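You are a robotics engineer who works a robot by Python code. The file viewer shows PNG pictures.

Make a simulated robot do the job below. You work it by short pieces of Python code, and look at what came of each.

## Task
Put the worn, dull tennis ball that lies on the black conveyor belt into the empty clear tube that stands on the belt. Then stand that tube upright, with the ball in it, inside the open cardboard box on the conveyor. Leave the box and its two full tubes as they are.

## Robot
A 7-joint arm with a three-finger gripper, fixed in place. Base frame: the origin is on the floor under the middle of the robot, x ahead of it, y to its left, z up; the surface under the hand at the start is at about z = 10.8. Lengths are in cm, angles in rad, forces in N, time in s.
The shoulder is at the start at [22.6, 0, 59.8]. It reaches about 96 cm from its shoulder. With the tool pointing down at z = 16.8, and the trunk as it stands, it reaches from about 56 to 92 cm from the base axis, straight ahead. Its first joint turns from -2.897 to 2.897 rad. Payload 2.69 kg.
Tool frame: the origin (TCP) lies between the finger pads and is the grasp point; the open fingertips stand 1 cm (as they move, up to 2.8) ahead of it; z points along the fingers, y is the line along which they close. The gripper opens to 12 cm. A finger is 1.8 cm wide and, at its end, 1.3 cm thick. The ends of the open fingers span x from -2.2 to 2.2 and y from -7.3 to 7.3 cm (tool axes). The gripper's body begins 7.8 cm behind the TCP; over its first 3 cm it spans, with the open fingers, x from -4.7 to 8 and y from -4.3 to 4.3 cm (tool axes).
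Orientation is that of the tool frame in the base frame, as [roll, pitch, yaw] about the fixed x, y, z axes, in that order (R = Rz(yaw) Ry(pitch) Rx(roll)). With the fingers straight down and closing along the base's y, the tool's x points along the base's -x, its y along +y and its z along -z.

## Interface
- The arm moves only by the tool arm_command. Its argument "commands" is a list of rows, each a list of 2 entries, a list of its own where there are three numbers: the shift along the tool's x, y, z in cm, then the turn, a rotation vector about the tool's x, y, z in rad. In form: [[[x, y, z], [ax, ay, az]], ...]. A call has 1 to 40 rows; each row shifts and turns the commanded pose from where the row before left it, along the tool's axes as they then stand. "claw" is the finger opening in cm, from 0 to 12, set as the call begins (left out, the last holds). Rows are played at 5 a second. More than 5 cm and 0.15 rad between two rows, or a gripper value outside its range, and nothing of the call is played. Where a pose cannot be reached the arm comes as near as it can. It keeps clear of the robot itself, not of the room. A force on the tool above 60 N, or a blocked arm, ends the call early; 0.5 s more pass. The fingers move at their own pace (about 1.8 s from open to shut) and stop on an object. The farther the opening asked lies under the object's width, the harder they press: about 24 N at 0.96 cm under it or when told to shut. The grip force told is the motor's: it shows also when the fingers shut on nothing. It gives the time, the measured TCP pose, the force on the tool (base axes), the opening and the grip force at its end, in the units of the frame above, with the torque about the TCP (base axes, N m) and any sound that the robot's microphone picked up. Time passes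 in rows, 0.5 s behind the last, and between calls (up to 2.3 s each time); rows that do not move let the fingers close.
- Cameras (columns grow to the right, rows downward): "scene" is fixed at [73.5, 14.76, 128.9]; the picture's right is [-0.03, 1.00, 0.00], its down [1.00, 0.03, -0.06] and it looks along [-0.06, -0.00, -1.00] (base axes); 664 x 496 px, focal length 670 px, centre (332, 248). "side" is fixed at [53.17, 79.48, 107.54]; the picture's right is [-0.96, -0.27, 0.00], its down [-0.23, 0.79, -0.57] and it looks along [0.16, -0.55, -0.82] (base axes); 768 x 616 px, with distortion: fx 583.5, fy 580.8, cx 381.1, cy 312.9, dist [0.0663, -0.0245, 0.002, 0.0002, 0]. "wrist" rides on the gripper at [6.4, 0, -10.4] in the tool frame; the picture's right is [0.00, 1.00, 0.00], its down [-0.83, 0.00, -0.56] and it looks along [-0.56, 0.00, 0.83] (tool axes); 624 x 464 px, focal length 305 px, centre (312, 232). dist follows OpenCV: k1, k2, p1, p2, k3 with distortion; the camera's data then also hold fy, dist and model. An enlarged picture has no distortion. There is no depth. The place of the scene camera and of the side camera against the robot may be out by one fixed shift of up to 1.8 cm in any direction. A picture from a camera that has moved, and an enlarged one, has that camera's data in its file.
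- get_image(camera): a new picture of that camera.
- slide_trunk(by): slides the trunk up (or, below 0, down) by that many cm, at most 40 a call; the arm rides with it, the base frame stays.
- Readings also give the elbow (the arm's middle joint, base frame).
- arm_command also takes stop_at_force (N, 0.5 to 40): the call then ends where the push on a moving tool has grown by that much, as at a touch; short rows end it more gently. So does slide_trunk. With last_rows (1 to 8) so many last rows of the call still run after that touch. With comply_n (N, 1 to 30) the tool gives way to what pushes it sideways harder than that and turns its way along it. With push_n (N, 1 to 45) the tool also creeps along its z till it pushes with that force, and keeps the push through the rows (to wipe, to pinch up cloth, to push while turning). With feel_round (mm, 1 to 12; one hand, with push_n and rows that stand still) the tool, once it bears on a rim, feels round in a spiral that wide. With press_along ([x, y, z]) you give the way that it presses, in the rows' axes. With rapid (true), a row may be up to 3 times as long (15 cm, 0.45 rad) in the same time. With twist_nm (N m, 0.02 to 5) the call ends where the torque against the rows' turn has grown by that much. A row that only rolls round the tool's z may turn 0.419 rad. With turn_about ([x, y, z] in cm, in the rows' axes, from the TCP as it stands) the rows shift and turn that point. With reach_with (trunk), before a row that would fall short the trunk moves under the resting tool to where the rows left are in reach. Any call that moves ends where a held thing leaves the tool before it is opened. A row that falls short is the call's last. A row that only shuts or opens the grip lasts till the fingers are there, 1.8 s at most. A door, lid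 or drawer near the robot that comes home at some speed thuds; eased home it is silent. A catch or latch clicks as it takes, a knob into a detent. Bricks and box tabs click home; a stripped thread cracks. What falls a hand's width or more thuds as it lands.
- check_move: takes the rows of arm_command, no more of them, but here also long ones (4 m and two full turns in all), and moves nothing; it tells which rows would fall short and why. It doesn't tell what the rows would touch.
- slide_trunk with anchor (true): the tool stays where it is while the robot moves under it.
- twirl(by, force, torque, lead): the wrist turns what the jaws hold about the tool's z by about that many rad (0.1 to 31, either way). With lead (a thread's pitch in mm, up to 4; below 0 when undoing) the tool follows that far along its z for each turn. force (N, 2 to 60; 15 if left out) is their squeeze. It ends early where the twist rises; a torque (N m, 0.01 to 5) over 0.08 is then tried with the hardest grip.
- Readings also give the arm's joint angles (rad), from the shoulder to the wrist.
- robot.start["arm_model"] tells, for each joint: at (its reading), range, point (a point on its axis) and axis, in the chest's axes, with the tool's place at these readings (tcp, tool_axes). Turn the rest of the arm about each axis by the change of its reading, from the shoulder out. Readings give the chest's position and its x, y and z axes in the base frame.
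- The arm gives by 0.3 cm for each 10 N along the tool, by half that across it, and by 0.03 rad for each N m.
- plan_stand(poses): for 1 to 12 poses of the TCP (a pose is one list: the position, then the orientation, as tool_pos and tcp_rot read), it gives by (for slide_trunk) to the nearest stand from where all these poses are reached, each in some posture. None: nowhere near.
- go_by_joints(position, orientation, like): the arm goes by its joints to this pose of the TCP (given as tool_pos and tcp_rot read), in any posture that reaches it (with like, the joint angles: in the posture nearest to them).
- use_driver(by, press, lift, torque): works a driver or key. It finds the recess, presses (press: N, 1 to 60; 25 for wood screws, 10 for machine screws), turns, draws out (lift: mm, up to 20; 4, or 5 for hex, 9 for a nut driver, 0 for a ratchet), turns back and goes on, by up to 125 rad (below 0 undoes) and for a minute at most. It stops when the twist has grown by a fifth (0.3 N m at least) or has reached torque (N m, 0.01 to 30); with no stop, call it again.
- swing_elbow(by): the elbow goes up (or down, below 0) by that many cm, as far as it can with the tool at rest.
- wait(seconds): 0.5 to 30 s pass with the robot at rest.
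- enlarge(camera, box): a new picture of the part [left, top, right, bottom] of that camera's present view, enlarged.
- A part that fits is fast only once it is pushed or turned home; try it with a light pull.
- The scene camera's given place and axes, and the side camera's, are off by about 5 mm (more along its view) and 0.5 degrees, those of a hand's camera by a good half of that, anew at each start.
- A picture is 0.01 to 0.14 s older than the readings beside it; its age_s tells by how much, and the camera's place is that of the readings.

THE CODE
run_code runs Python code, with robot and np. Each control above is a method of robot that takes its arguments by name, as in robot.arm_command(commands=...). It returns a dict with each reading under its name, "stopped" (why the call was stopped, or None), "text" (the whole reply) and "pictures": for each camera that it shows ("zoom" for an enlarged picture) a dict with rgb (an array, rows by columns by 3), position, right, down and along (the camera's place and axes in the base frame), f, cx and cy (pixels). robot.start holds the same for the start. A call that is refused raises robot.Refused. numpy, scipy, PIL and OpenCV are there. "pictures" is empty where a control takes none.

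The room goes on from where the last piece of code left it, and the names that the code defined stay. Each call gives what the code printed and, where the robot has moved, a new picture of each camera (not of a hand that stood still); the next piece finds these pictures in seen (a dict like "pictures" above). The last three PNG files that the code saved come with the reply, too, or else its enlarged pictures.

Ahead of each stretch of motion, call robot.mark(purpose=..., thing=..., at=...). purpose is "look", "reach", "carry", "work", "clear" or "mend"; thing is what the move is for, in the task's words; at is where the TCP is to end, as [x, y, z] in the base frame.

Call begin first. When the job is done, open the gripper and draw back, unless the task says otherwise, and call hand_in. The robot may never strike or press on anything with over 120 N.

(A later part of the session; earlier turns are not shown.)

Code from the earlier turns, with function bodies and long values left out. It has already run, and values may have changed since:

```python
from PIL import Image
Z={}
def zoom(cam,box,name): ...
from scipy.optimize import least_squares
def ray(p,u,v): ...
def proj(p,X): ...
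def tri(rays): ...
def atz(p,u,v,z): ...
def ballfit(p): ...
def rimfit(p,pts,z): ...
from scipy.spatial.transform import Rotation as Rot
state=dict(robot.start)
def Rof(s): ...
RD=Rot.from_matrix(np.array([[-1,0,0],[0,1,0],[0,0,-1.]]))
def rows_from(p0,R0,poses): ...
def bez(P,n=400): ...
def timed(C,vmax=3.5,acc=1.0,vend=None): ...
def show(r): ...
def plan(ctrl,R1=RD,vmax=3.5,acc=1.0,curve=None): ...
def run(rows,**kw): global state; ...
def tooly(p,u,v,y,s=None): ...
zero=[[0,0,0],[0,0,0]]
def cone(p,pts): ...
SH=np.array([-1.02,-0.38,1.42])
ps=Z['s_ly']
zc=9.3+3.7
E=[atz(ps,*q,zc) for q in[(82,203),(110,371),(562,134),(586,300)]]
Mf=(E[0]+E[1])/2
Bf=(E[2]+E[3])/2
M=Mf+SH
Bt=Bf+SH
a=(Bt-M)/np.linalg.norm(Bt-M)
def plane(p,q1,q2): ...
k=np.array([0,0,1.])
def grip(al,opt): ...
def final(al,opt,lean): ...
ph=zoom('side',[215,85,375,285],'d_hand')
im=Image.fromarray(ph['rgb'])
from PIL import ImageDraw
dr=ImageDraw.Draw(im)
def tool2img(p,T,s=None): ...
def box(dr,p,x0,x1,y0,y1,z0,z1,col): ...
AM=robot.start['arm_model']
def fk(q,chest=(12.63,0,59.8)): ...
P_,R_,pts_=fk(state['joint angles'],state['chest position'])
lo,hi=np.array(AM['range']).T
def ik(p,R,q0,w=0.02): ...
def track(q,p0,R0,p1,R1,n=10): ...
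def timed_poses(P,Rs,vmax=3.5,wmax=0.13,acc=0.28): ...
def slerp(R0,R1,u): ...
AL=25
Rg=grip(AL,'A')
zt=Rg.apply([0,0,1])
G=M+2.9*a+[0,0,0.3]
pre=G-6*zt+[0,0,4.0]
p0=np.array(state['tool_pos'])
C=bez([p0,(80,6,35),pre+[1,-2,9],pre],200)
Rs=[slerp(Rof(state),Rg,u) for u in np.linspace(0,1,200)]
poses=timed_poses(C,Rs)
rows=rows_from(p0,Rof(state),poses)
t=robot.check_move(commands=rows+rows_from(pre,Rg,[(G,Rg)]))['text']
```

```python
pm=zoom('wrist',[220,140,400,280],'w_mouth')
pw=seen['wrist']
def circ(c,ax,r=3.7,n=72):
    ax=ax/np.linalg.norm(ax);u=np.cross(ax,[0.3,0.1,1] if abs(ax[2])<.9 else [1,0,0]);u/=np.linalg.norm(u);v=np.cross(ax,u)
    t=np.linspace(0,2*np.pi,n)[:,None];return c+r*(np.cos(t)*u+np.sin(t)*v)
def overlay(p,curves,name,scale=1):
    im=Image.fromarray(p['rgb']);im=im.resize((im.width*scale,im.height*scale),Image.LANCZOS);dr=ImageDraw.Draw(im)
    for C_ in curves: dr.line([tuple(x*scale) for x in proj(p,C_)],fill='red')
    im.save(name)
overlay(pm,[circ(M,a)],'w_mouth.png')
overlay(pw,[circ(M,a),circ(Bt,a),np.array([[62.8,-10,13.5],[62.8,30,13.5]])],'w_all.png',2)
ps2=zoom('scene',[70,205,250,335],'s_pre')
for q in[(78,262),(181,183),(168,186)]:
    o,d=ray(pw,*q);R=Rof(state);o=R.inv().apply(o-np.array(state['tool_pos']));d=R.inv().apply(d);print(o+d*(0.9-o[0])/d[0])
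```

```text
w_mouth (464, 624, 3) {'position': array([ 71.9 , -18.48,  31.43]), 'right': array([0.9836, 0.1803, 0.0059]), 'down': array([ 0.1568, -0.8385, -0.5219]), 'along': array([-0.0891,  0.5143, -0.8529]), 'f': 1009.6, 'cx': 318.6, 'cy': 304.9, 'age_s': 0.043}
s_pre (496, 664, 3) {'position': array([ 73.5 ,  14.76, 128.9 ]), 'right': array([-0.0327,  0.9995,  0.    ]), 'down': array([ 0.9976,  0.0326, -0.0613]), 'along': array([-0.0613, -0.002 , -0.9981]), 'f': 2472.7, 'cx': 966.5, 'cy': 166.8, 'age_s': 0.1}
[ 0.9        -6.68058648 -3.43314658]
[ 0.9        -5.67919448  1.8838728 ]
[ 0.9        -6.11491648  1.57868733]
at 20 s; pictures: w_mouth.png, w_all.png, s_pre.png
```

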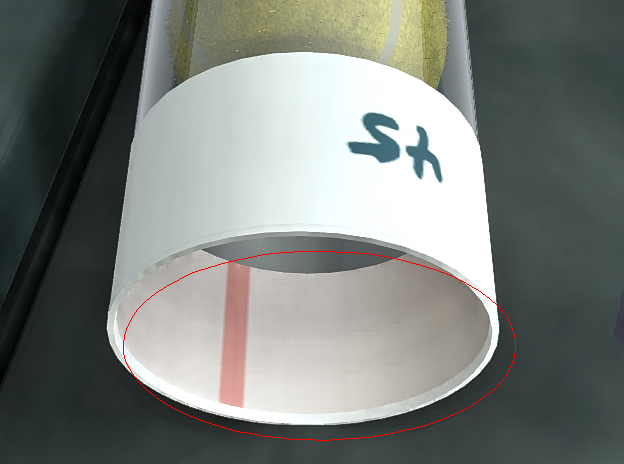

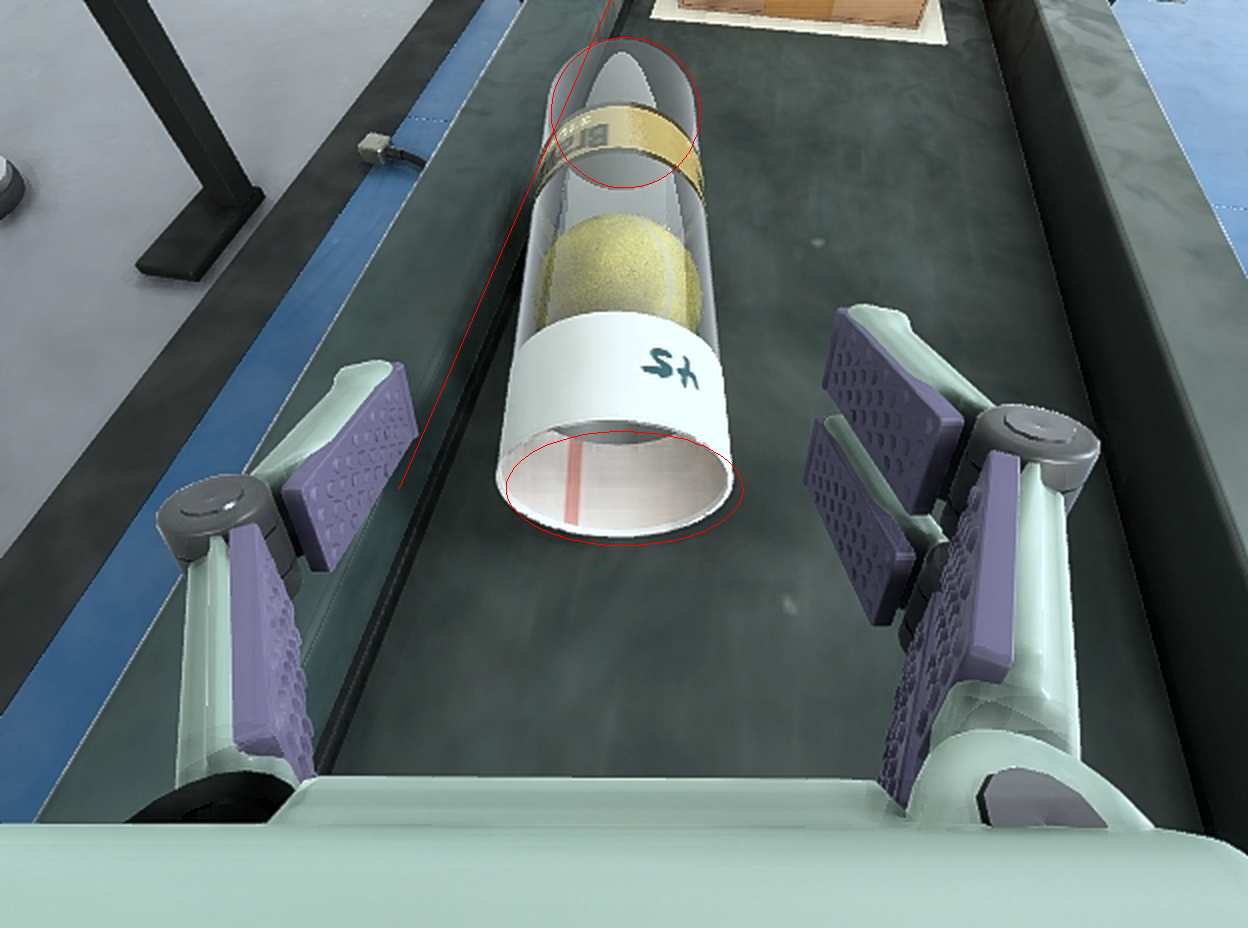

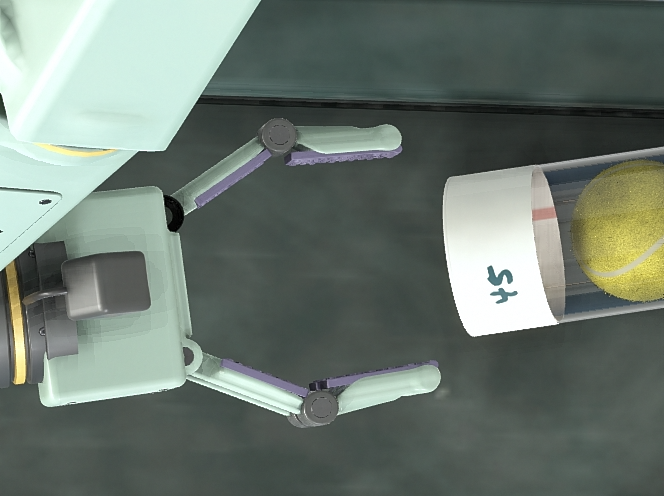

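```python
M2=M+0.35*a-0.1*Rg.apply([0,1,0])
G=M2+2.9*a+[0,0,0.3]
rows=plan([G-2.5*zt+[0,0,1.2],G],R1=Rg,vmax=1.8,acc=0.6)
t=robot.check_move(commands=rows)['text'];print(G,t)
if 'every row' in t:
    robot.mark(purpose='mend',thing='clear tube lying on the belt, with the ball in it',at=G.tolist())
    r=run(rows)
    print((Rof(state).inv()*Rg).as_rotvec())
    if r['stopped'] is None and np.linalg.norm(np.array(r['tool_pos'])-G)<0.4 and np.linalg.norm(r['force'])<4:
        r=run([zero]*2,claw=6.6)
pm=zoom('wrist',[170,60,450,330],'w_grip')
ps2=zoom('scene',[130,205,330,335],'s_grip')
```

```text
[69.69290878 -6.27816593 14.72      ] every row is in reach
{'stopped': None, 'time': 21.7, 'tool_pos': [69.89, -6.16, 14.61], 'tcp_rot': [3.139, -1.131, 1.754], 'force': [0.3, -0.3, -0.2], 'ft_torque': [0.0, 0.01, -0.01], 'gripper_width': 9.18, 'grasp_force': 0.1, 'joint angles': [0.113, 1.312, 2.342, 0.902, -1.503, -1.892, 0.295], 'elbow': [56.44, -6.53, 48.77], 'chest position': [12.48, -0.03, 60.09]}
[]
[-0.00183375  0.00346131  0.00207789]
{'stopped': None, 'time': 22.8, 'tool_pos': [69.88, -6.16, 14.62], 'tcp_rot': [3.141, -1.133, 1.754], 'force': [-0.2, -0.1, -0.1], 'ft_torque': [0.03, -0.02, 0.02], 'gripper_width': 7.36, 'grasp_force': 14.7, 'joint angles': [0.113, 1.312, 2.342, 0.904, -1.503, -1.894, 0.293], 'elbow': [56.44, -6.53, 48.77], 'chest position': [12.48, -0.03, 60.09]}
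[]
w_grip (464, 624, 3) {'position': array([ 70.92, -12.59,  25.01]), 'right': array([0.9833, 0.1824, 0.0053]), 'down': array([ 0.1589, -0.8419, -0.5158]), 'along': array([-0.0895,  0.508 , -0.8568]), 'f': 523.5, 'cx': 315.4, 'cy': 295.6, 'age_s': 0.02}
s_grip (496, 664, 3) {'position': array([ 73.5 ,  14.76, 128.9 ]), 'right': array([-0.0327,  0.9995,  0.    ]), 'down': array([ 0.9976,  0.0326, -0.0613]), 'along': array([-0.0613, -0.002 , -0.9981]), 'f': 2225.4, 'cx': 670.6, 'cy': 175.0, 'age_s': 0.11}
at 23 s; pictures: scene, wrist, side, w_grip.png, s_grip.png
```

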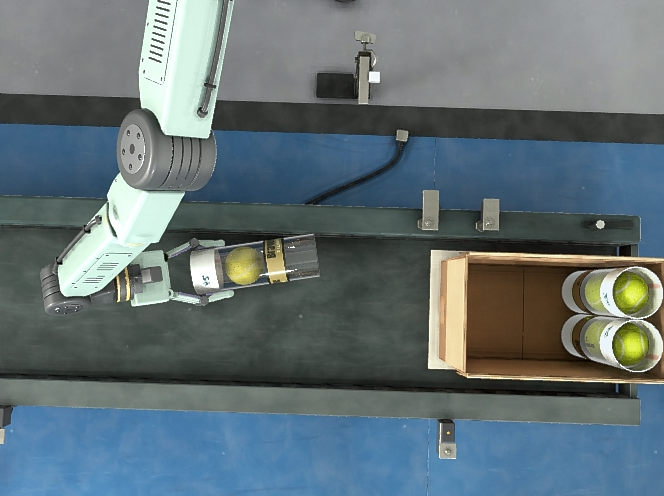

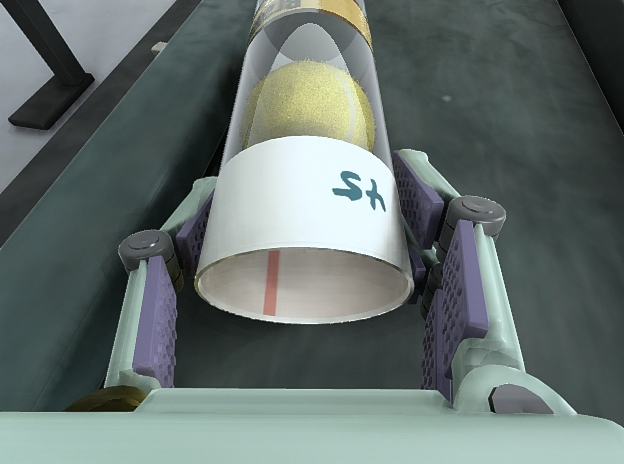

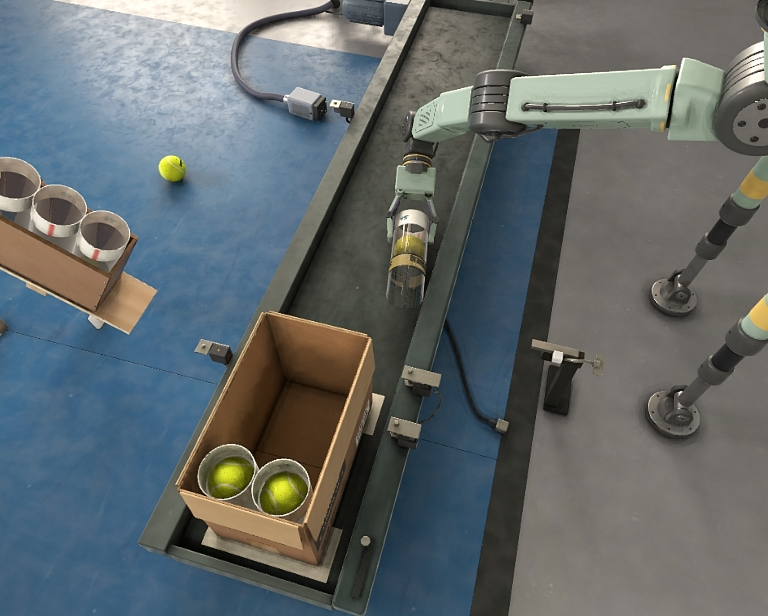

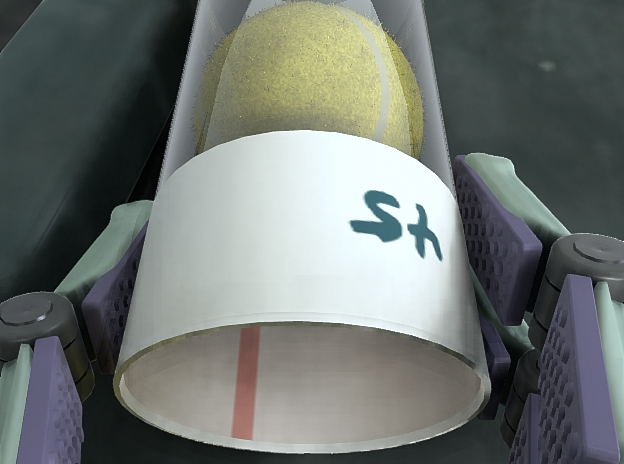

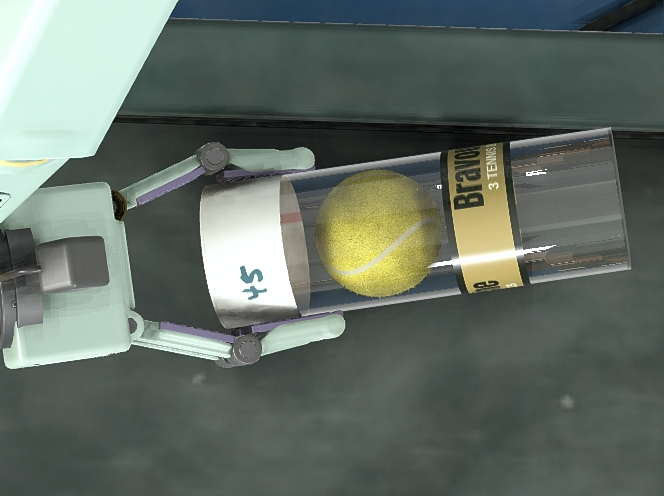

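```python
p0=np.array(state['tool_pos']);R0=Rof(state)
a_now=np.array([-0.175,0.9846,0]);a_now/=np.linalg.norm(a_now)
aT=R0.inv().apply(a_now);MT=R0.inv().apply(M2+[0.15,0.03,0]-p0);BT=MT+21.35*aT
print('axis in tool',aT,'mouth',MT,'bottom',BT)
ax=np.cross(a_now,-k)
N=300;U=np.linspace(0,1,N)
END=np.array([76.0,44.0,55.5])
C=bez([p0,p0+[1.5,0,17],(73,2,57),(76,26,58),END],N)
th=np.pi/2*np.sin(np.clip(U/0.62,0,1)*np.pi/2)
v=np.clip((U-0.2)/0.8,0,1);lean0=np.arctan2(a_now[1],a_now[0]);yaw=(np.pi-lean0)*(3*v**2-2*v**3)
Rs=[Rot.from_rotvec(k*y)*Rot.from_rotvec(ax*t)*R0 for t,y in zip(th,yaw)]
print('final axis',Rs[-1].apply(aT),'tool z',Rs[-1].apply([0,0,1]))
# timing: slow at first so that the ball rolls gently to the closed end
dl=np.linalg.norm(np.diff(C,axis=0),axis=1)/3.3
dr=np.array([(Rs[i].inv()*Rs[i+1]).magnitude() for i in range(N-1)])/0.115
s=np.r_[0,np.cumsum((dl**4+dr**4)**.25)];L=s[-1];n=5
while True:
    i=np.arange(n);vv=np.minimum(1,np.minimum(0.15+0.1*i,0.2*(n-1-i+.5)))
    if vv.sum()>=L:break
    n+=1
poses=[]
for x in np.cumsum(vv*L/vv.sum()):
    f=np.interp(x,s,np.arange(N));i=min(int(f),N-2);t=f-i
    poses.append((C[i]+(C[i+1]-C[i])*t,slerp(Rs[i],Rs[i+1],t)))
q=np.array(state['joint angles'])
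for p,R in poses:
    ring=circ(p+R.apply(BT),R.apply(aT));q,e=ik(p,R,q)
    print(p.round(1),'tilt',round(np.degrees(np.arcsin(-R.apply(aT)[2]))),'base low z',ring[:,2].min().round(1),'minx',ring[:,0].min().round(1),'maxy',ring[:,1].max().round(1),q.round(2),fk(q)[2][3].round(0))
rows=rows_from(p0,R0,poses);RF=poses[-1][1]
print(len(rows),robot.check_move(commands=rows+rows_from(END,RF,[(END-[0,0,26],RF)]))['text'])
```

```text
axis in tool [0.42393335 0.00676662 0.90566811] mouth [-1.44444968 -0.06515837 -2.61410878] bottom [ 7.60652732  0.07930892 16.72190541]
final axis [-1.17118899e-16 -1.65034731e-17 -1.00000000e+00] tool z [ 0.42394458 -0.00602193 -0.90566811]
[69.9 -6.2 14.9] tilt 1 base low z 10.7 minx 63.0 maxy 12.6 [ 0.09  1.33  2.33  0.94 -1.51 -1.89  0.28] [57. -6. 49.]
[69.9 -6.2 15.4] tilt 2 base low z 10.7 minx 63.0 maxy 12.6 [ 0.07  1.36  2.32  0.99 -1.51 -1.88  0.27] [57. -5. 50.]
[70.  -6.1 16. ] tilt 5 base low z 10.7 minx 63.1 maxy 12.6 [ 0.03  1.39  2.31  1.05 -1.51 -1.86  0.25] [58. -4. 51.]
[70.1 -6.1 16.9] tilt 7 base low z 10.6 minx 63.2 maxy 12.6 [-0.01  1.43  2.29  1.13 -1.52 -1.84  0.23] [58. -2. 52.]
[70.2 -6.  17.9] tilt 11 base low z 10.7 minx 63.3 maxy 12.6 [-0.06  1.47  2.26  1.21 -1.52 -1.81  0.21] [58. -1. 54.]
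[70.3 -5.9 19.2] tilt 15 base low z 10.8 minx 63.5 maxy 12.6 [-0.11  1.51  2.23  1.29 -1.53 -1.78  0.2 ] [59.  1. 56.]
[70.4 -5.8 20.7] tilt 19 base low z 11.0 minx 63.7 maxy 12.6 [-0.18  1.56  2.19  1.38 -1.53 -1.74  0.19] [59.  4. 57.]
[70.5 -5.5 22.5] tilt 25 base low z 11.3 minx 63.9 maxy 12.5 [-0.26  1.61  2.14  1.47 -1.54 -1.7   0.19] [58.  6. 59.]
[70.7 -5.2 24.4] tilt 30 base low z 11.8 minx 64.3 maxy 12.3 [-0.34  1.66  2.09  1.56 -1.55 -1.65  0.2 ] [58.  9. 61.]
[70.9 -4.7 26.6] tilt 36 base low z 12.6 minx 64.6 maxy 12.0 [-0.44  1.7   2.03  1.64 -1.57 -1.6   0.22] [57. 12. 63.]
[71.1 -4.2 28.7] tilt 42 base low z 13.5 minx 65.0 maxy 11.6 [-0.53  1.73  1.96  1.7  -1.59 -1.55  0.25] [55. 15. 64.]
[71.3 -3.5 30.9] tilt 48 base low z 14.6 minx 65.4 maxy 11.2 [-0.62  1.76  1.89  1.76 -1.62 -1.5   0.29] [53. 18. 65.]
[71.5 -2.6 33.1] tilt 54 base low z 16.0 minx 65.7 maxy 10.8 [-0.72  1.77  1.83  1.79 -1.65 -1.47  0.34] [52. 21. 66.]
[71.7 -1.7 35.4] tilt 59 base low z 17.6 minx 66.0 maxy 10.5 [-0.81  1.77  1.76  1.81 -1.7  -1.44  0.37] [50. 23. 66.]
[72.  -0.6 37.6] tilt 65 base low z 19.3 minx 66.3 maxy 10.2 [-0.89  1.77  1.69  1.83 -1.74 -1.41  0.4 ] [48. 25. 67.]
[72.2  0.7 39.7] tilt 70 base low z 21.1 minx 66.6 maxy 10.1 [-0.97  1.76  1.63  1.84 -1.78 -1.39  0.42] [45. 27. 66.]
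[72.4  2.1 41.8] tilt 74 base low z 23.1 minx 67.0 maxy 10.2 [-1.04  1.76  1.58  1.84 -1.82 -1.37  0.43] [43. 29. 66.]
[72.7  3.7 43.8] tilt 78 base low z 25.0 minx 67.5 maxy 10.5 [-1.11  1.75  1.53  1.84 -1.85 -1.35  0.42] [41. 30. 66.]
[73.   5.4 45.7] tilt 82 base low z 27.0 minx 68.1 maxy 11.1 [-1.17  1.74  1.48  1.84 -1.88 -1.34  0.4 ] [40. 31. 66.]
[73.2  7.3 47.5] tilt 85 base low z 28.8 minx 68.7 maxy 12.1 [-1.23  1.74  1.45  1.83 -1.9  -1.32  0.37] [38. 32. 66.]
[73.5  9.3 49.1] tilt 87 base low z 30.6 minx 69.3 maxy 13.5 [-1.28  1.74  1.42  1.83 -1.91 -1.31  0.34] [36. 33. 67.]
[73.8 11.5 50.6] tilt 89 base low z 32.1 minx 69.9 maxy 15.3 [-1.32  1.75  1.4   1.82 -1.92 -1.3   0.29] [35. 33. 67.]
[74.  13.8 51.9] tilt 90 base low z 33.5 minx 70.4 maxy 17.3 [-1.36  1.77  1.38  1.8  -1.92 -1.29  0.25] [34. 34. 67.]
[74.3 16.2 53. ] tilt 90 base low z 34.7 minx 70.7 maxy 19.7 [-1.38  1.79  1.37  1.77 -1.92 -1.29  0.2 ] [33. 34. 68.]
[74.6 18.7 54. ] tilt 90 base low z 35.6 minx 71.0 maxy 22.2 [-1.4   1.81  1.37  1.74 -1.91 -1.29  0.16] [32. 34. 69.]
[74.8 21.3 54.8] tilt 90 base low z 36.4 minx 71.3 maxy 24.9 [-1.42  1.82  1.37  1.7  -1.91 -1.3   0.12] [31. 34. 69.]
[75.  24.  55.4] tilt 90 base low z 37.1 minx 71.5 maxy 27.6 [-1.43  1.84  1.38  1.65 -1.9  -1.3   0.08] [31. 34. 70.]
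[75.3 26.9 55.9] tilt 90 base low z 37.5 minx 71.8 maxy 30.5 [-1.44  1.85  1.39  1.6  -1.89 -1.3   0.06] [30. 34. 70.]
[75.5 29.9 56.2] tilt 90 base low z 37.8 minx 72.0 maxy 33.5 [-1.45  1.85  1.4   1.55 -1.88 -1.3   0.04] [30. 34. 70.]
[75.7 32.9 56.3] tilt 90 base low z 37.9 minx 72.2 maxy 36.6 [-1.45  1.85  1.41  1.48 -1.87 -1.31  0.04] [30. 34. 70.]
[75.8 36.1 56.2] tilt 90 base low z 37.9 minx 72.3 maxy 39.7 [-1.44  1.85  1.43  1.4  -1.86 -1.31  0.06] [31. 34. 70.]
[75.9 38.9 56.1] tilt 90 base low z 37.7 minx 72.4 maxy 42.6 [-1.43  1.84  1.44  1.32 -1.85 -1.32  0.09] [31. 34. 70.]
[76.  41.1 55.9] tilt 90 base low z 37.5 minx 72.5 maxy 44.8 [-1.41  1.83  1.45  1.26 -1.85 -1.33  0.13] [31. 34. 70.]
[76.  42.7 55.7] tilt 90 base low z 37.3 minx 72.5 maxy 46.4 [-1.4   1.83  1.46  1.2  -1.85 -1.34  0.17] [32. 34. 69.]
[76.  43.7 55.5] tilt 90 base low z 37.2 minx 72.5 maxy 47.3 [-1.39  1.82  1.46  1.17 -1.85 -1.34  0.19] [32. 34. 69.]
[76.  44.  55.5] tilt 90 base low z 37.1 minx 72.5 maxy 47.7 [-1.39  1.82  1.46  1.15 -1.85 -1.34  0.2 ] [32. 34. 69.]
36 every row is in reach
at 23 s; pictures: scene, wrist, side
```

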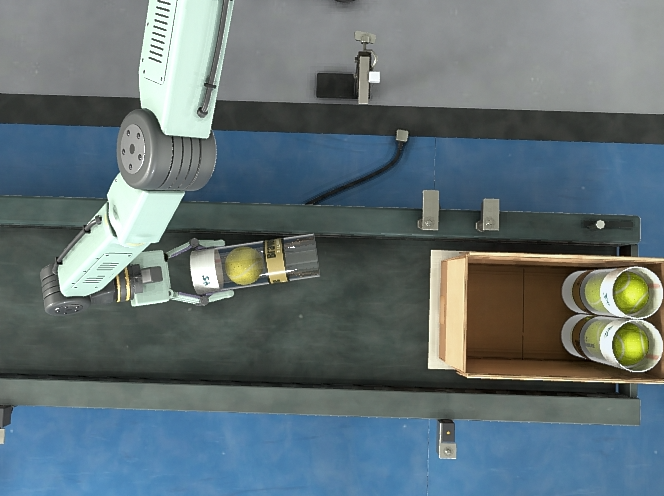

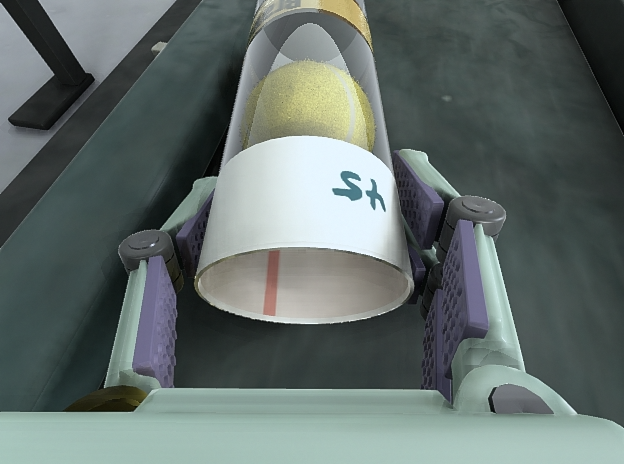

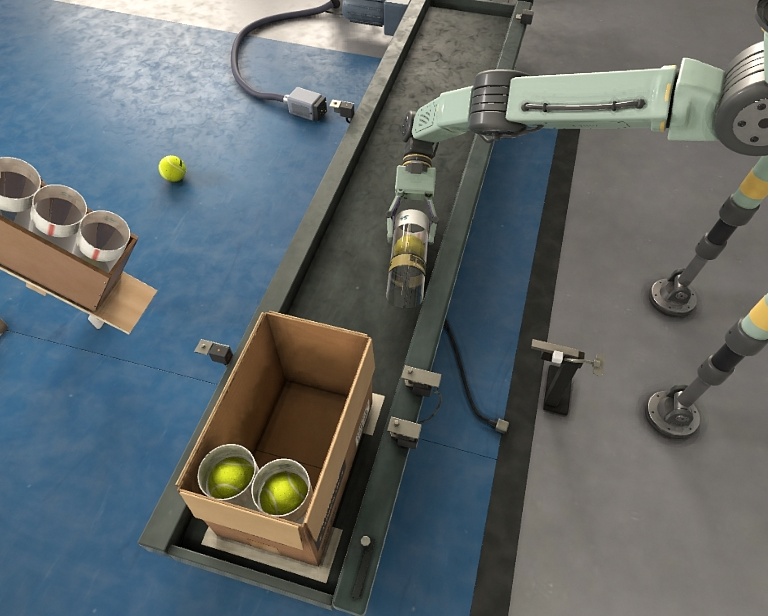

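```python
n=len(poses);dz=np.interp(np.arange(n),[0,1,2,3,4,5,14,n-4],[0.1,0.25,0.45,0.7,0.9,1.0,1.0,0.0])
poses2=[(p+[0,0,d],R) for (p,R),d in zip(poses,dz)]
rows=rows_from(p0,R0,poses2)
t=robot.check_move(commands=rows)['text'];print(t)
if 'every row' in t:
    robot.mark(purpose='carry',thing='clear tube with the ball in it',at=END.tolist())
    r=run(rows)
    print((Rof(state).inv()*RF).as_rotvec())
pm=zoom('wrist',[170,60,450,330],'w_up')
```

```text
every row is in reach
{'stopped': None, 'time': 30.4, 'tool_pos': [75.71, 44.04, 55.32], 'tcp_rot': [-3.136, 0.441, -3.141], 'force': [-0.9, 0.1, -0.8], 'ft_torque': [0.03, 0.03, 0.03], 'gripper_width': 7.36, 'grasp_force': 14.3, 'joint angles': [-1.403, 1.84, 1.503, 1.171, -1.89, -1.306, 0.211], 'elbow': [31.95, 33.59, 69.73], 'chest position': [12.48, -0.03, 60.05]}
[]
[ 0.00067648  0.00319938 -0.00257849]
w_up (464, 624, 3) {'position': array([65.54, 44.23, 61.89]), 'right': array([-0.0012,  1.    , -0.0071]), 'down': array([0.5146, 0.0068, 0.8574]), 'along': array([ 0.8574, -0.0026, -0.5146]), 'f': 523.5, 'cx': 315.4, 'cy': 295.6, 'age_s': 0.046}
at 30 s; pictures: scene, wrist, side, w_up.png
```

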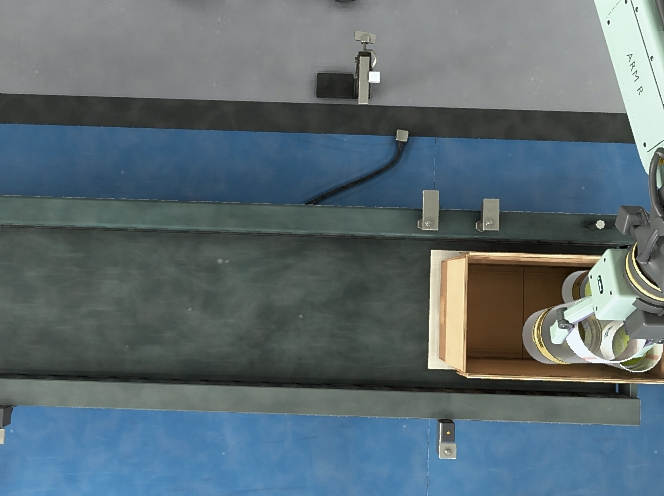

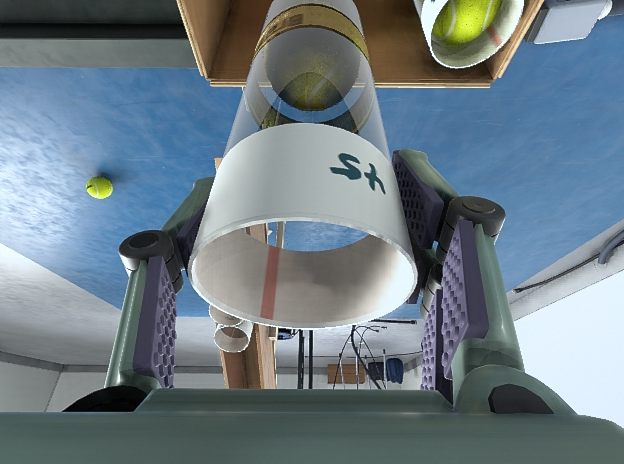

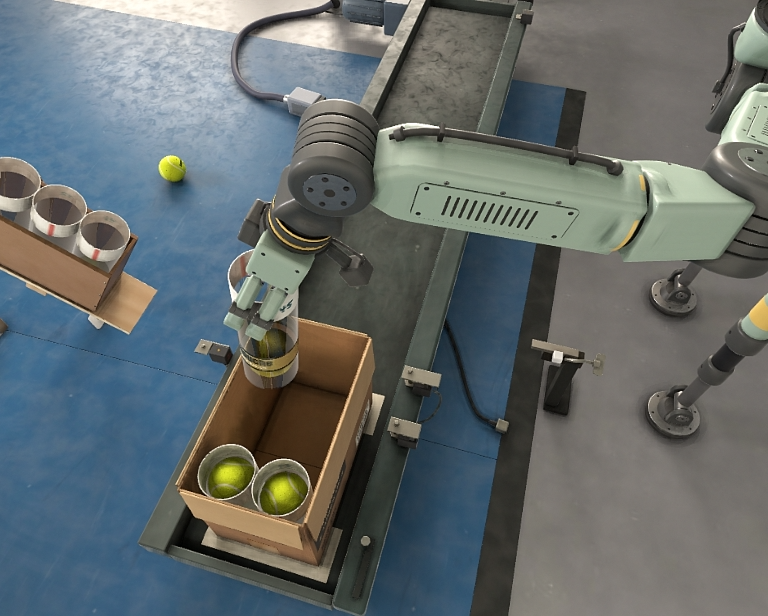

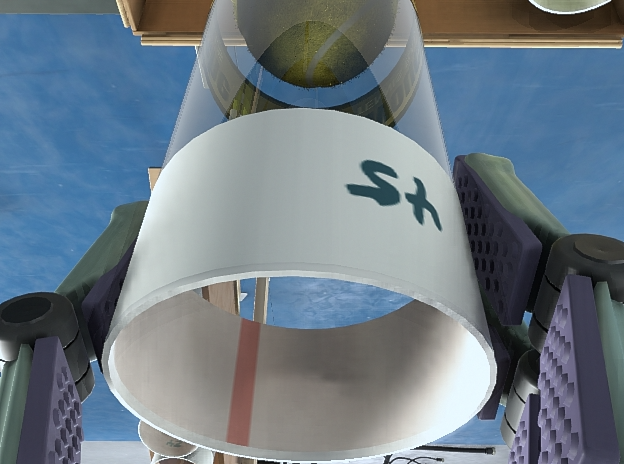

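```python
pd=zoom('side',[205,235,335,400],'d_up')
psu=zoom('scene',[505,270,664,390],'s_up')
def fitcyl(obs,m0,a0):
    # obs: (picture, shift, distance down the axis, radius, points)
    def f(x):
        m=x[:3];aa=np.array([x[3],x[4],x[5]]);nn=np.linalg.norm(aa);aa=aa/nn;res=[10*(nn-1)]
        for p,sh,dd,rr,pts in obs:
            Uv=proj(p,circ(m+(x[6] if dd=='c' else dd)*aa-sh,aa,rr,1440))
            sc=np.linalg.norm(m-p['position'])/p['f']
            for q in pts: res.append(np.linalg.norm(Uv-q,axis=1).min()*sc*10)
        res.append((x[6]-3.7)*1)
        return np.array(res)
    s=least_squares(f,np.r_[m0,a0,3.7],diff_step=1e-3,x_scale=[1,1,1,.1,.1,.1,1]);x=s.x
    return x[:3],x[3:6]/np.linalg.norm(x[3:6]),x[6],np.abs(s.fun).max()
P=np.array(state['tool_pos']);Rn=Rof(state)
rim=[(103,365),(125,318),(200,279),(300,270),(400,286),(470,332),(497,385),(470,429),(400,455),(320,461),(220,451),(140,418)]
col=[(160,172),(200,134),(250,113),(300,108),(350,114),(400,133),(445,176)]
m,ax_,cl,e=fitcyl([(pm,0,0,3.72,rim),(pm,0,'c',3.72,col)],P+Rn.apply(MT)+[-.5,0,0],np.array([0.15,0.01,-1]))
print(m,ax_,cl,e,'tilt',np.degrees(np.arccos(-ax_[2])),'bottom',m+21.35*ax_)
overlay(pm,[circ(m,ax_),circ(m+cl*ax_,ax_),circ(m+21.35*ax_,ax_)],'w_up.png')
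overlay(pd,[circ(m-SH,ax_),circ(m+21.35*ax_-SH,ax_)],'d_up.png')
overlay(psu,[circ(m-SH,ax_),circ(m+21.35*ax_-SH,ax_)],'s_up.png')
```

```text
d_up (614, 768, 3) {'position': array([ 53.17,  79.48, 107.54]), 'right': array([-0.9616, -0.2743,  0.    ]), 'down': array([-0.2257,  0.7912, -0.5684]), 'along': array([ 0.1559, -0.5466, -0.8227]), 'f': 2166.6, 'cx': 794.3, 'cy': 290.5, 'age_s': 0.105}
s_up (496, 664, 3) {'position': array([ 73.5 ,  14.76, 128.9 ]), 'right': array([-0.0327,  0.9995,  0.    ]), 'down': array([ 0.9976,  0.0326, -0.0613]), 'along': array([-0.0613, -0.002 , -0.9981]), 'f': 2770.6, 'cx': -708.3, 'cy': -90.9, 'age_s': 0.069}
[75.34251952 43.88134964 58.27426793] [ 0.12267326  0.0276687  -0.99206135] 4.019617055699978 1.0389384652017721 tilt 7.224350294777081 bottom [77.96159364 44.47207634 37.0937582 ]
at 30 s; pictures: w_up.png, d_up.png, s_up.png
```

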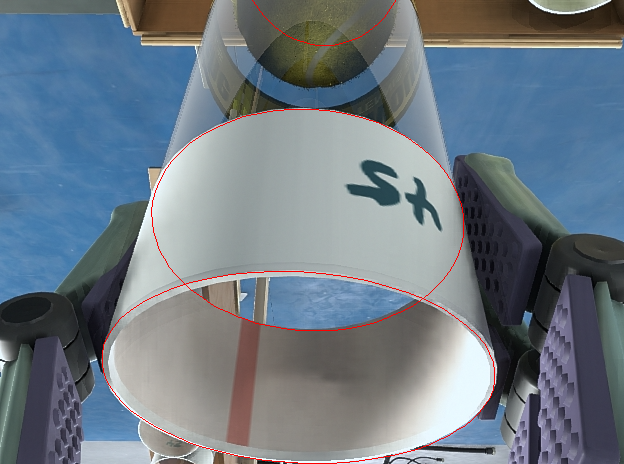

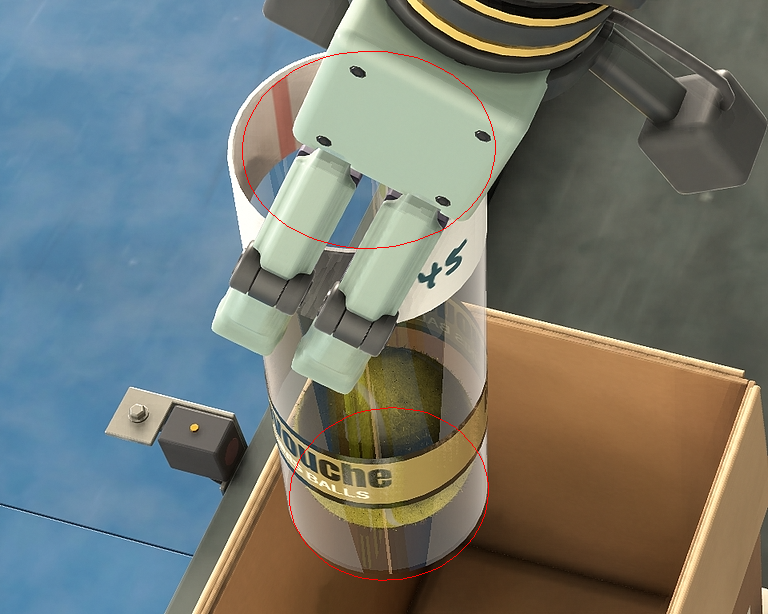

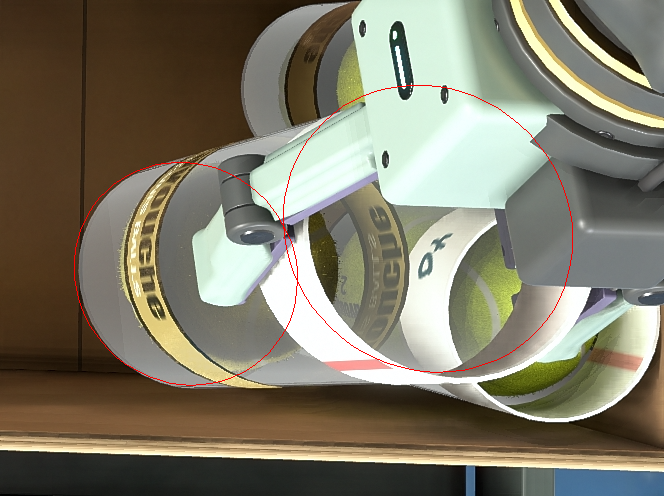

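```python
def fitring(obs,c0,axis):
    def f(c):
        res=[]
        for p,pts in obs:
            Uv=proj(p,circ(c,axis,3.72,1440));sc=np.linalg.norm(c-p['position'])/p['f']
            res+=[np.linalg.norm(Uv-q,axis=1).min()*sc for q in pts]
        return res
    from scipy.optimize import minimize
    s=minimize(lambda c:np.sum(np.square(f(c))),c0,method='Nelder-Mead',options=dict(initial_simplex=np.vstack([c0,c0+0.4*np.eye(3)])))
    return s.x,np.max(f(s.x))
mt,e1=fitring([(pd,[(227,152),(238,110),(270,74),(318,54),(250,211),(333,251)]),(psu,[(440,384),(500,373),(550,342),(584,290),(380,369)])],m-SH,ax_)
mb,e2=fitring([(pd,[(293,520),(325,559),(385,575),(440,562),(478,525),(487,490)]),(psu,[(79,272),(90,226),(120,187),(160,167),(92,325),(125,365),(165,383)])],m+21.35*ax_-SH,ax_)
af=(mb-mt)/np.linalg.norm(mb-mt);print(mt+SH,e1,mb+SH,e2,np.linalg.norm(mb-mt),af)
# what the same cameras give for the plumb, full tubes
print('full tube A base',atz(Z['s_box'],445,200,10.05),'B',atz(Z['s_box'],443,318,10.05))
rimg=[(113,390),(140,353),(210,329),(300,322),(400,337),(470,366),(491,400),(460,431),(400,447),(320,453),(220,445),(140,420)]
colg=[(162,190),(200,155),(250,136),(305,130),(355,137),(405,156),(446,193)]
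mg,ag,clg,eg=fitcyl([(Z['w_grip'],0,0,3.72,rimg),(Z['w_grip'],0,'c',3.72,colg)],M2,a_now)
print('baseline lying',mg,ag,clg,eg,'true',a_now)
dR=Rot.align_vectors([R0.inv().apply(a_now)],[R0.inv().apply(ag)])[0]
print('wrist axis, bias removed',Rn.apply(dR.apply(Rn.inv().apply(ax_))))
```

```text
[75.63112564 44.151529   58.46988599] 0.12019794305059976 [77.99589105 44.5154564  37.53570466] 0.08013452552108118 21.07046526659777 [ 0.11223129  0.01727192 -0.99353199]
full tube A base [72.60342953 59.25931048 10.05      ] B [80.23441913 59.20358545 10.05      ]
baseline lying [70.03365328 -9.09937955 14.49815039] [-0.16304136  0.98661217 -0.00373341] 4.074826716796558 0.7050998440830769 true [-0.17499456  0.9845694   0.        ]
wrist axis, bias removed [ 0.1189443   0.01563756 -0.99277778]
at 30 s; pictures: none, as the robot has not moved
```

```python
axis=np.array([0.116,0.0165,-0.993]);axis/=np.linalg.norm(axis)
mouth=np.array([75.5,44.08,58.35]);bot=mouth+21.35*axis
BT=Rn.inv().apply(bot-P);aT=Rn.inv().apply(axis);MT=Rn.inv().apply(mouth-P)
c=np.cross(axis,-k);RP=Rot.from_rotvec(c/np.linalg.norm(c)*np.arcsin(np.linalg.norm(c)))*Rn
place=np.array([75.6,44.2,11.45])
Pp=place-RP.apply(BT);Ph=Pp+[0,0,1.3]
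print('TCP at placing',Pp,'camera corners',[np.round(Pp+RP.apply(x),1) for x in[(7.5,0,-9.7),(8.8,0,-11.7),(8,0,-7.8)]])
N=200;U=np.linspace(0,1,N);w=np.clip(U/0.45,0,1);w=3*w**2-2*w**3
C=np.c_[P[0]+(Ph[0]-P[0])*w,P[1]+(Ph[1]-P[1])*w,P[2]+(Ph[2]-P[2])*U]
poses=timed_poses(C,[slerp(Rn,RP,x) for x in w],vmax=2.4,wmax=0.1,acc=0.22)
rows=rows_from(P,Rn,poses)
t=robot.check_move(commands=rows+rows_from(Ph,RP,[(Pp-[0,0,1],RP)]))['text'];print(len(rows),t)
if 'every row' in t:
    robot.mark(purpose='carry',thing='clear tube with the ball in it',at=Pp.tolist())
    r=run(rows)
    print((Rof(state).inv()*RP).as_rotvec())
pm=zoom('wrist',[170,60,450,330],'w_low')
pd=zoom('side',[190,300,390,500],'d_low')
psu=zoom('scene',[440,230,664,390],'s_low')
```

```text
TCP at placing [75.45710119 44.10980319 29.7671722 ] camera corners [array([65.3, 44.3, 36.6]), array([63.4, 44.3, 38. ]), array([65.4, 44.2, 34.6])]
15 every row is in reach
{'stopped': None, 'time': 33.9, 'tool_pos': [75.7, 44.14, 31.16], 'tcp_rot': [-3.116, 0.325, -3.134], 'force': [-0.1, 0.1, -1.1], 'ft_torque': [-0.04, 0.01, -0.03], 'gripper_width': 7.36, 'grasp_force': 13.7, 'joint angles': [-1.351, 1.576, 1.754, 1.168, -1.742, -1.091, 0.218], 'elbow': [33.82, 34.52, 58.92], 'chest position': [12.57, -0.01, 59.49]}
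[]
[-0.00249697  0.00035747  0.00047644]
w_low (464, 624, 3) {'position': array([66.07, 44.23, 38.92]), 'right': array([-0.0034,  0.9997, -0.025 ]), 'down': array([0.6102, 0.0218, 0.7919]), 'along': array([ 0.7922, -0.0126, -0.6101]), 'f': 523.5, 'cx': 315.4, 'cy': 295.6, 'age_s': 0.041}
d_low (614, 768, 3) {'position': array([ 53.17,  79.48, 107.54]), 'right': array([-0.9616, -0.2743,  0.    ]), 'down': array([-0.2257,  0.7912, -0.5684]), 'along': array([ 0.1559, -0.5466, -0.8227]), 'f': 1797.4, 'cx': 662.5, 'cy': 40.1, 'age_s': 0.1}
s_low (496, 664, 3) {'position': array([ 73.5 ,  14.76, 128.9 ]), 'right': array([-0.0327,  0.9995,  0.    ]), 'down': array([ 0.9976,  0.0326, -0.0613]), 'along': array([-0.0613, -0.002 , -0.9981]), 'f': 1987.0, 'cx': -320.1, 'cy': 64.2, 'age_s': 0.064}
at 34 s; pictures: scene, wrist, side, w_low.png, d_low.png, s_low.png
```

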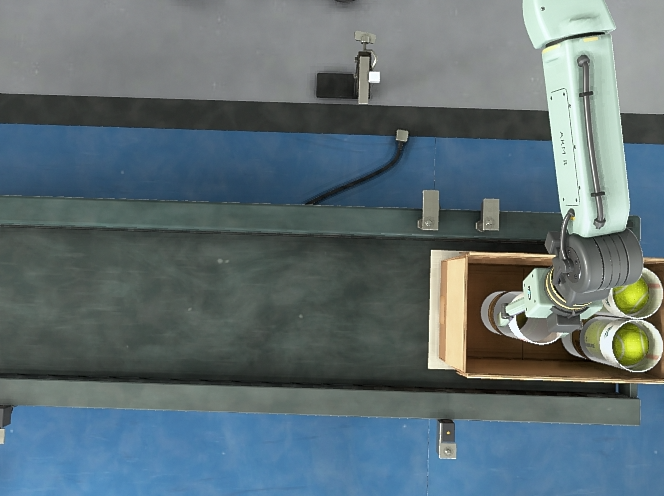

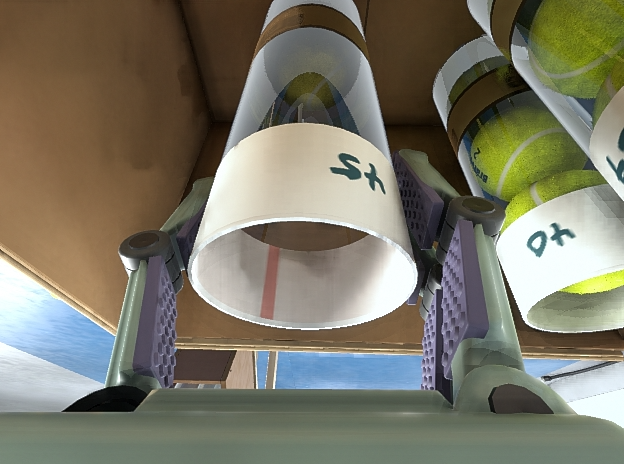

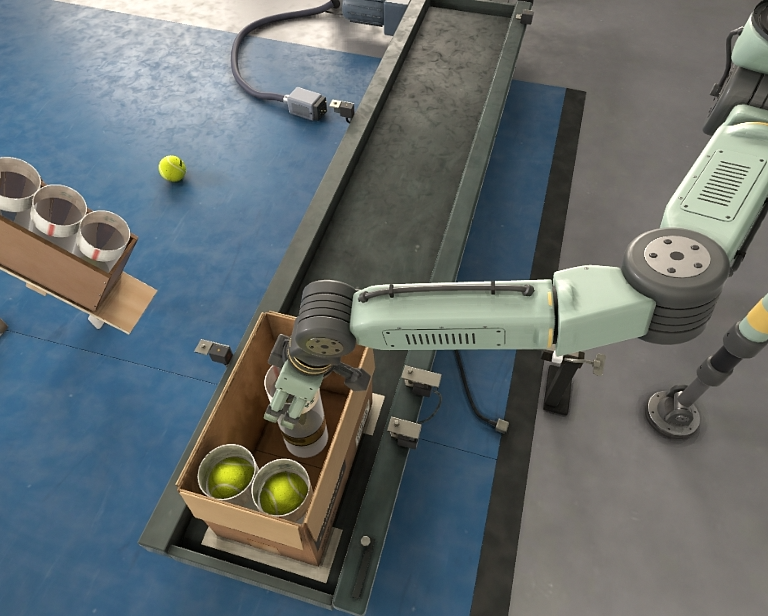

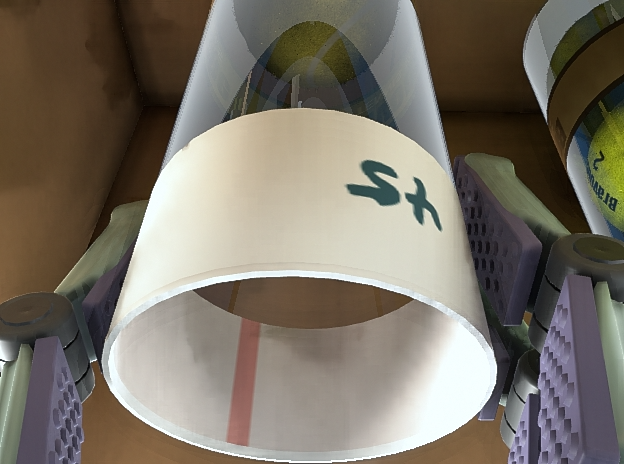

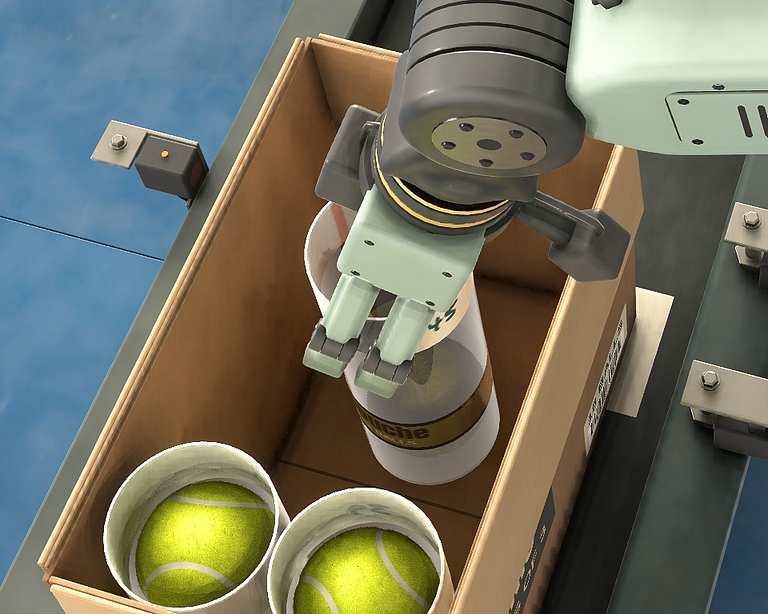

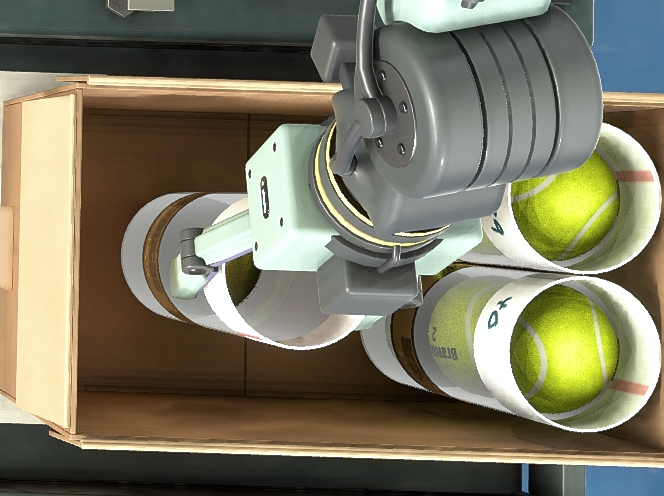

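```python
P=np.array(state['tool_pos']);Rn=Rof(state)
mt,e1=fitring([(pd,[(304,252),(312,222),(326,203),(313,284),(326,299),(375,320)]),(psu,[(300,349),(340,340),(362,322),(265,341)])],P+Rn.apply(MT)-SH,-k)
mb,e2=fitring([(pd,[(378,460),(400,477),(430,484),(470,474),(493,447),(499,418)]),(psu,[(122,255),(130,222),(155,199),(178,193),(132,289),(160,314)])],P+Rn.apply(BT)-SH,-k)
af=(mb-mt)/np.linalg.norm(mb-mt);print(mt+SH,e1,mb+SH,e2,af)
if np.degrees(np.arccos(-af[2]))<2.0:
    rows=rows_from(P,Rn,[(P-[0,0,0.22*i],Rn) for i in range(1,11)])
    r=run(rows,stop_at_force=2.5)
    print(r['text'])
    pm=zoom('wrist',[170,60,450,330],'w_down')
```

```text
[75.59901271 44.35301019 34.3636888 ] 0.08195283557913784 [75.55966355 44.16071779 13.11393311] 0.09989623780145009 [-0.00185167 -0.00904877 -0.99995734]
{'stopped': "stopped in row 9: the force on the tool changed by as much as was asked; the commanded pose now lies on the row's line, as far along as the tool got", 'time': 36.1, 'tool_pos': [75.64, 44.02, 29.51], 'tcp_rot': [-3.116, 0.325, -3.134], 'force': [0.7, -0.3, 0.6], 'ft_torque': [0.03, -0.02, 0.03], 'gripper_width': 7.36, 'grasp_force': 14.3, 'joint angles': [-1.347, 1.55, 1.758, 1.155, -1.723, -1.079, 0.223], 'elbow': [33.9, 34.59, 58.26], 'chest position': [12.57, -0.01, 59.5]}
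["stopped in row 9: the force on the tool changed by as much as was asked; the commanded pose now lies on the row's line, as far along as the tool got"]
time: 36.1
tool_pos: [75.64, 44.02, 29.51]
tcp_rot: [-3.116, 0.325, -3.134]
force: [0.7, -0.3, 0.6]
ft_torque: [0.03, -0.02, 0.03]
gripper_width: 7.36
grasp_force: 14.3
joint angles: [-1.347, 1.55, 1.758, 1.155, -1.723, -1.079, 0.223]
elbow: [33.9, 34.59, 58.26]
joints allow a turn about the tool's z of: [2.793, -3.316]
trunk travel left (down, up): [-17.3, 44.1]
chest position: [12.57, -0.01, 59.5]
chest axes: [[1.0, 0.0, 0.0], [0.0, 1.0, 0.0], [0.0, 0.0, 1.0]]
stopped in row 9: the force on the tool changed by as much as was asked; the commanded pose now lies on the row's line, as far along as the tool got
w_down (464, 624, 3) {'position': array([66.15, 44.27, 37.46]), 'right': array([-0.0037,  0.9997, -0.0245]), 'down': array([0.6093, 0.0217, 0.7927]), 'along': array([ 0.793 , -0.012 , -0.6091]), 'f': 523.5, 'cx': 315.4, 'cy': 295.6, 'age_s': 0.018}
at 36 s; pictures: scene, wrist, side, w_down.png
```

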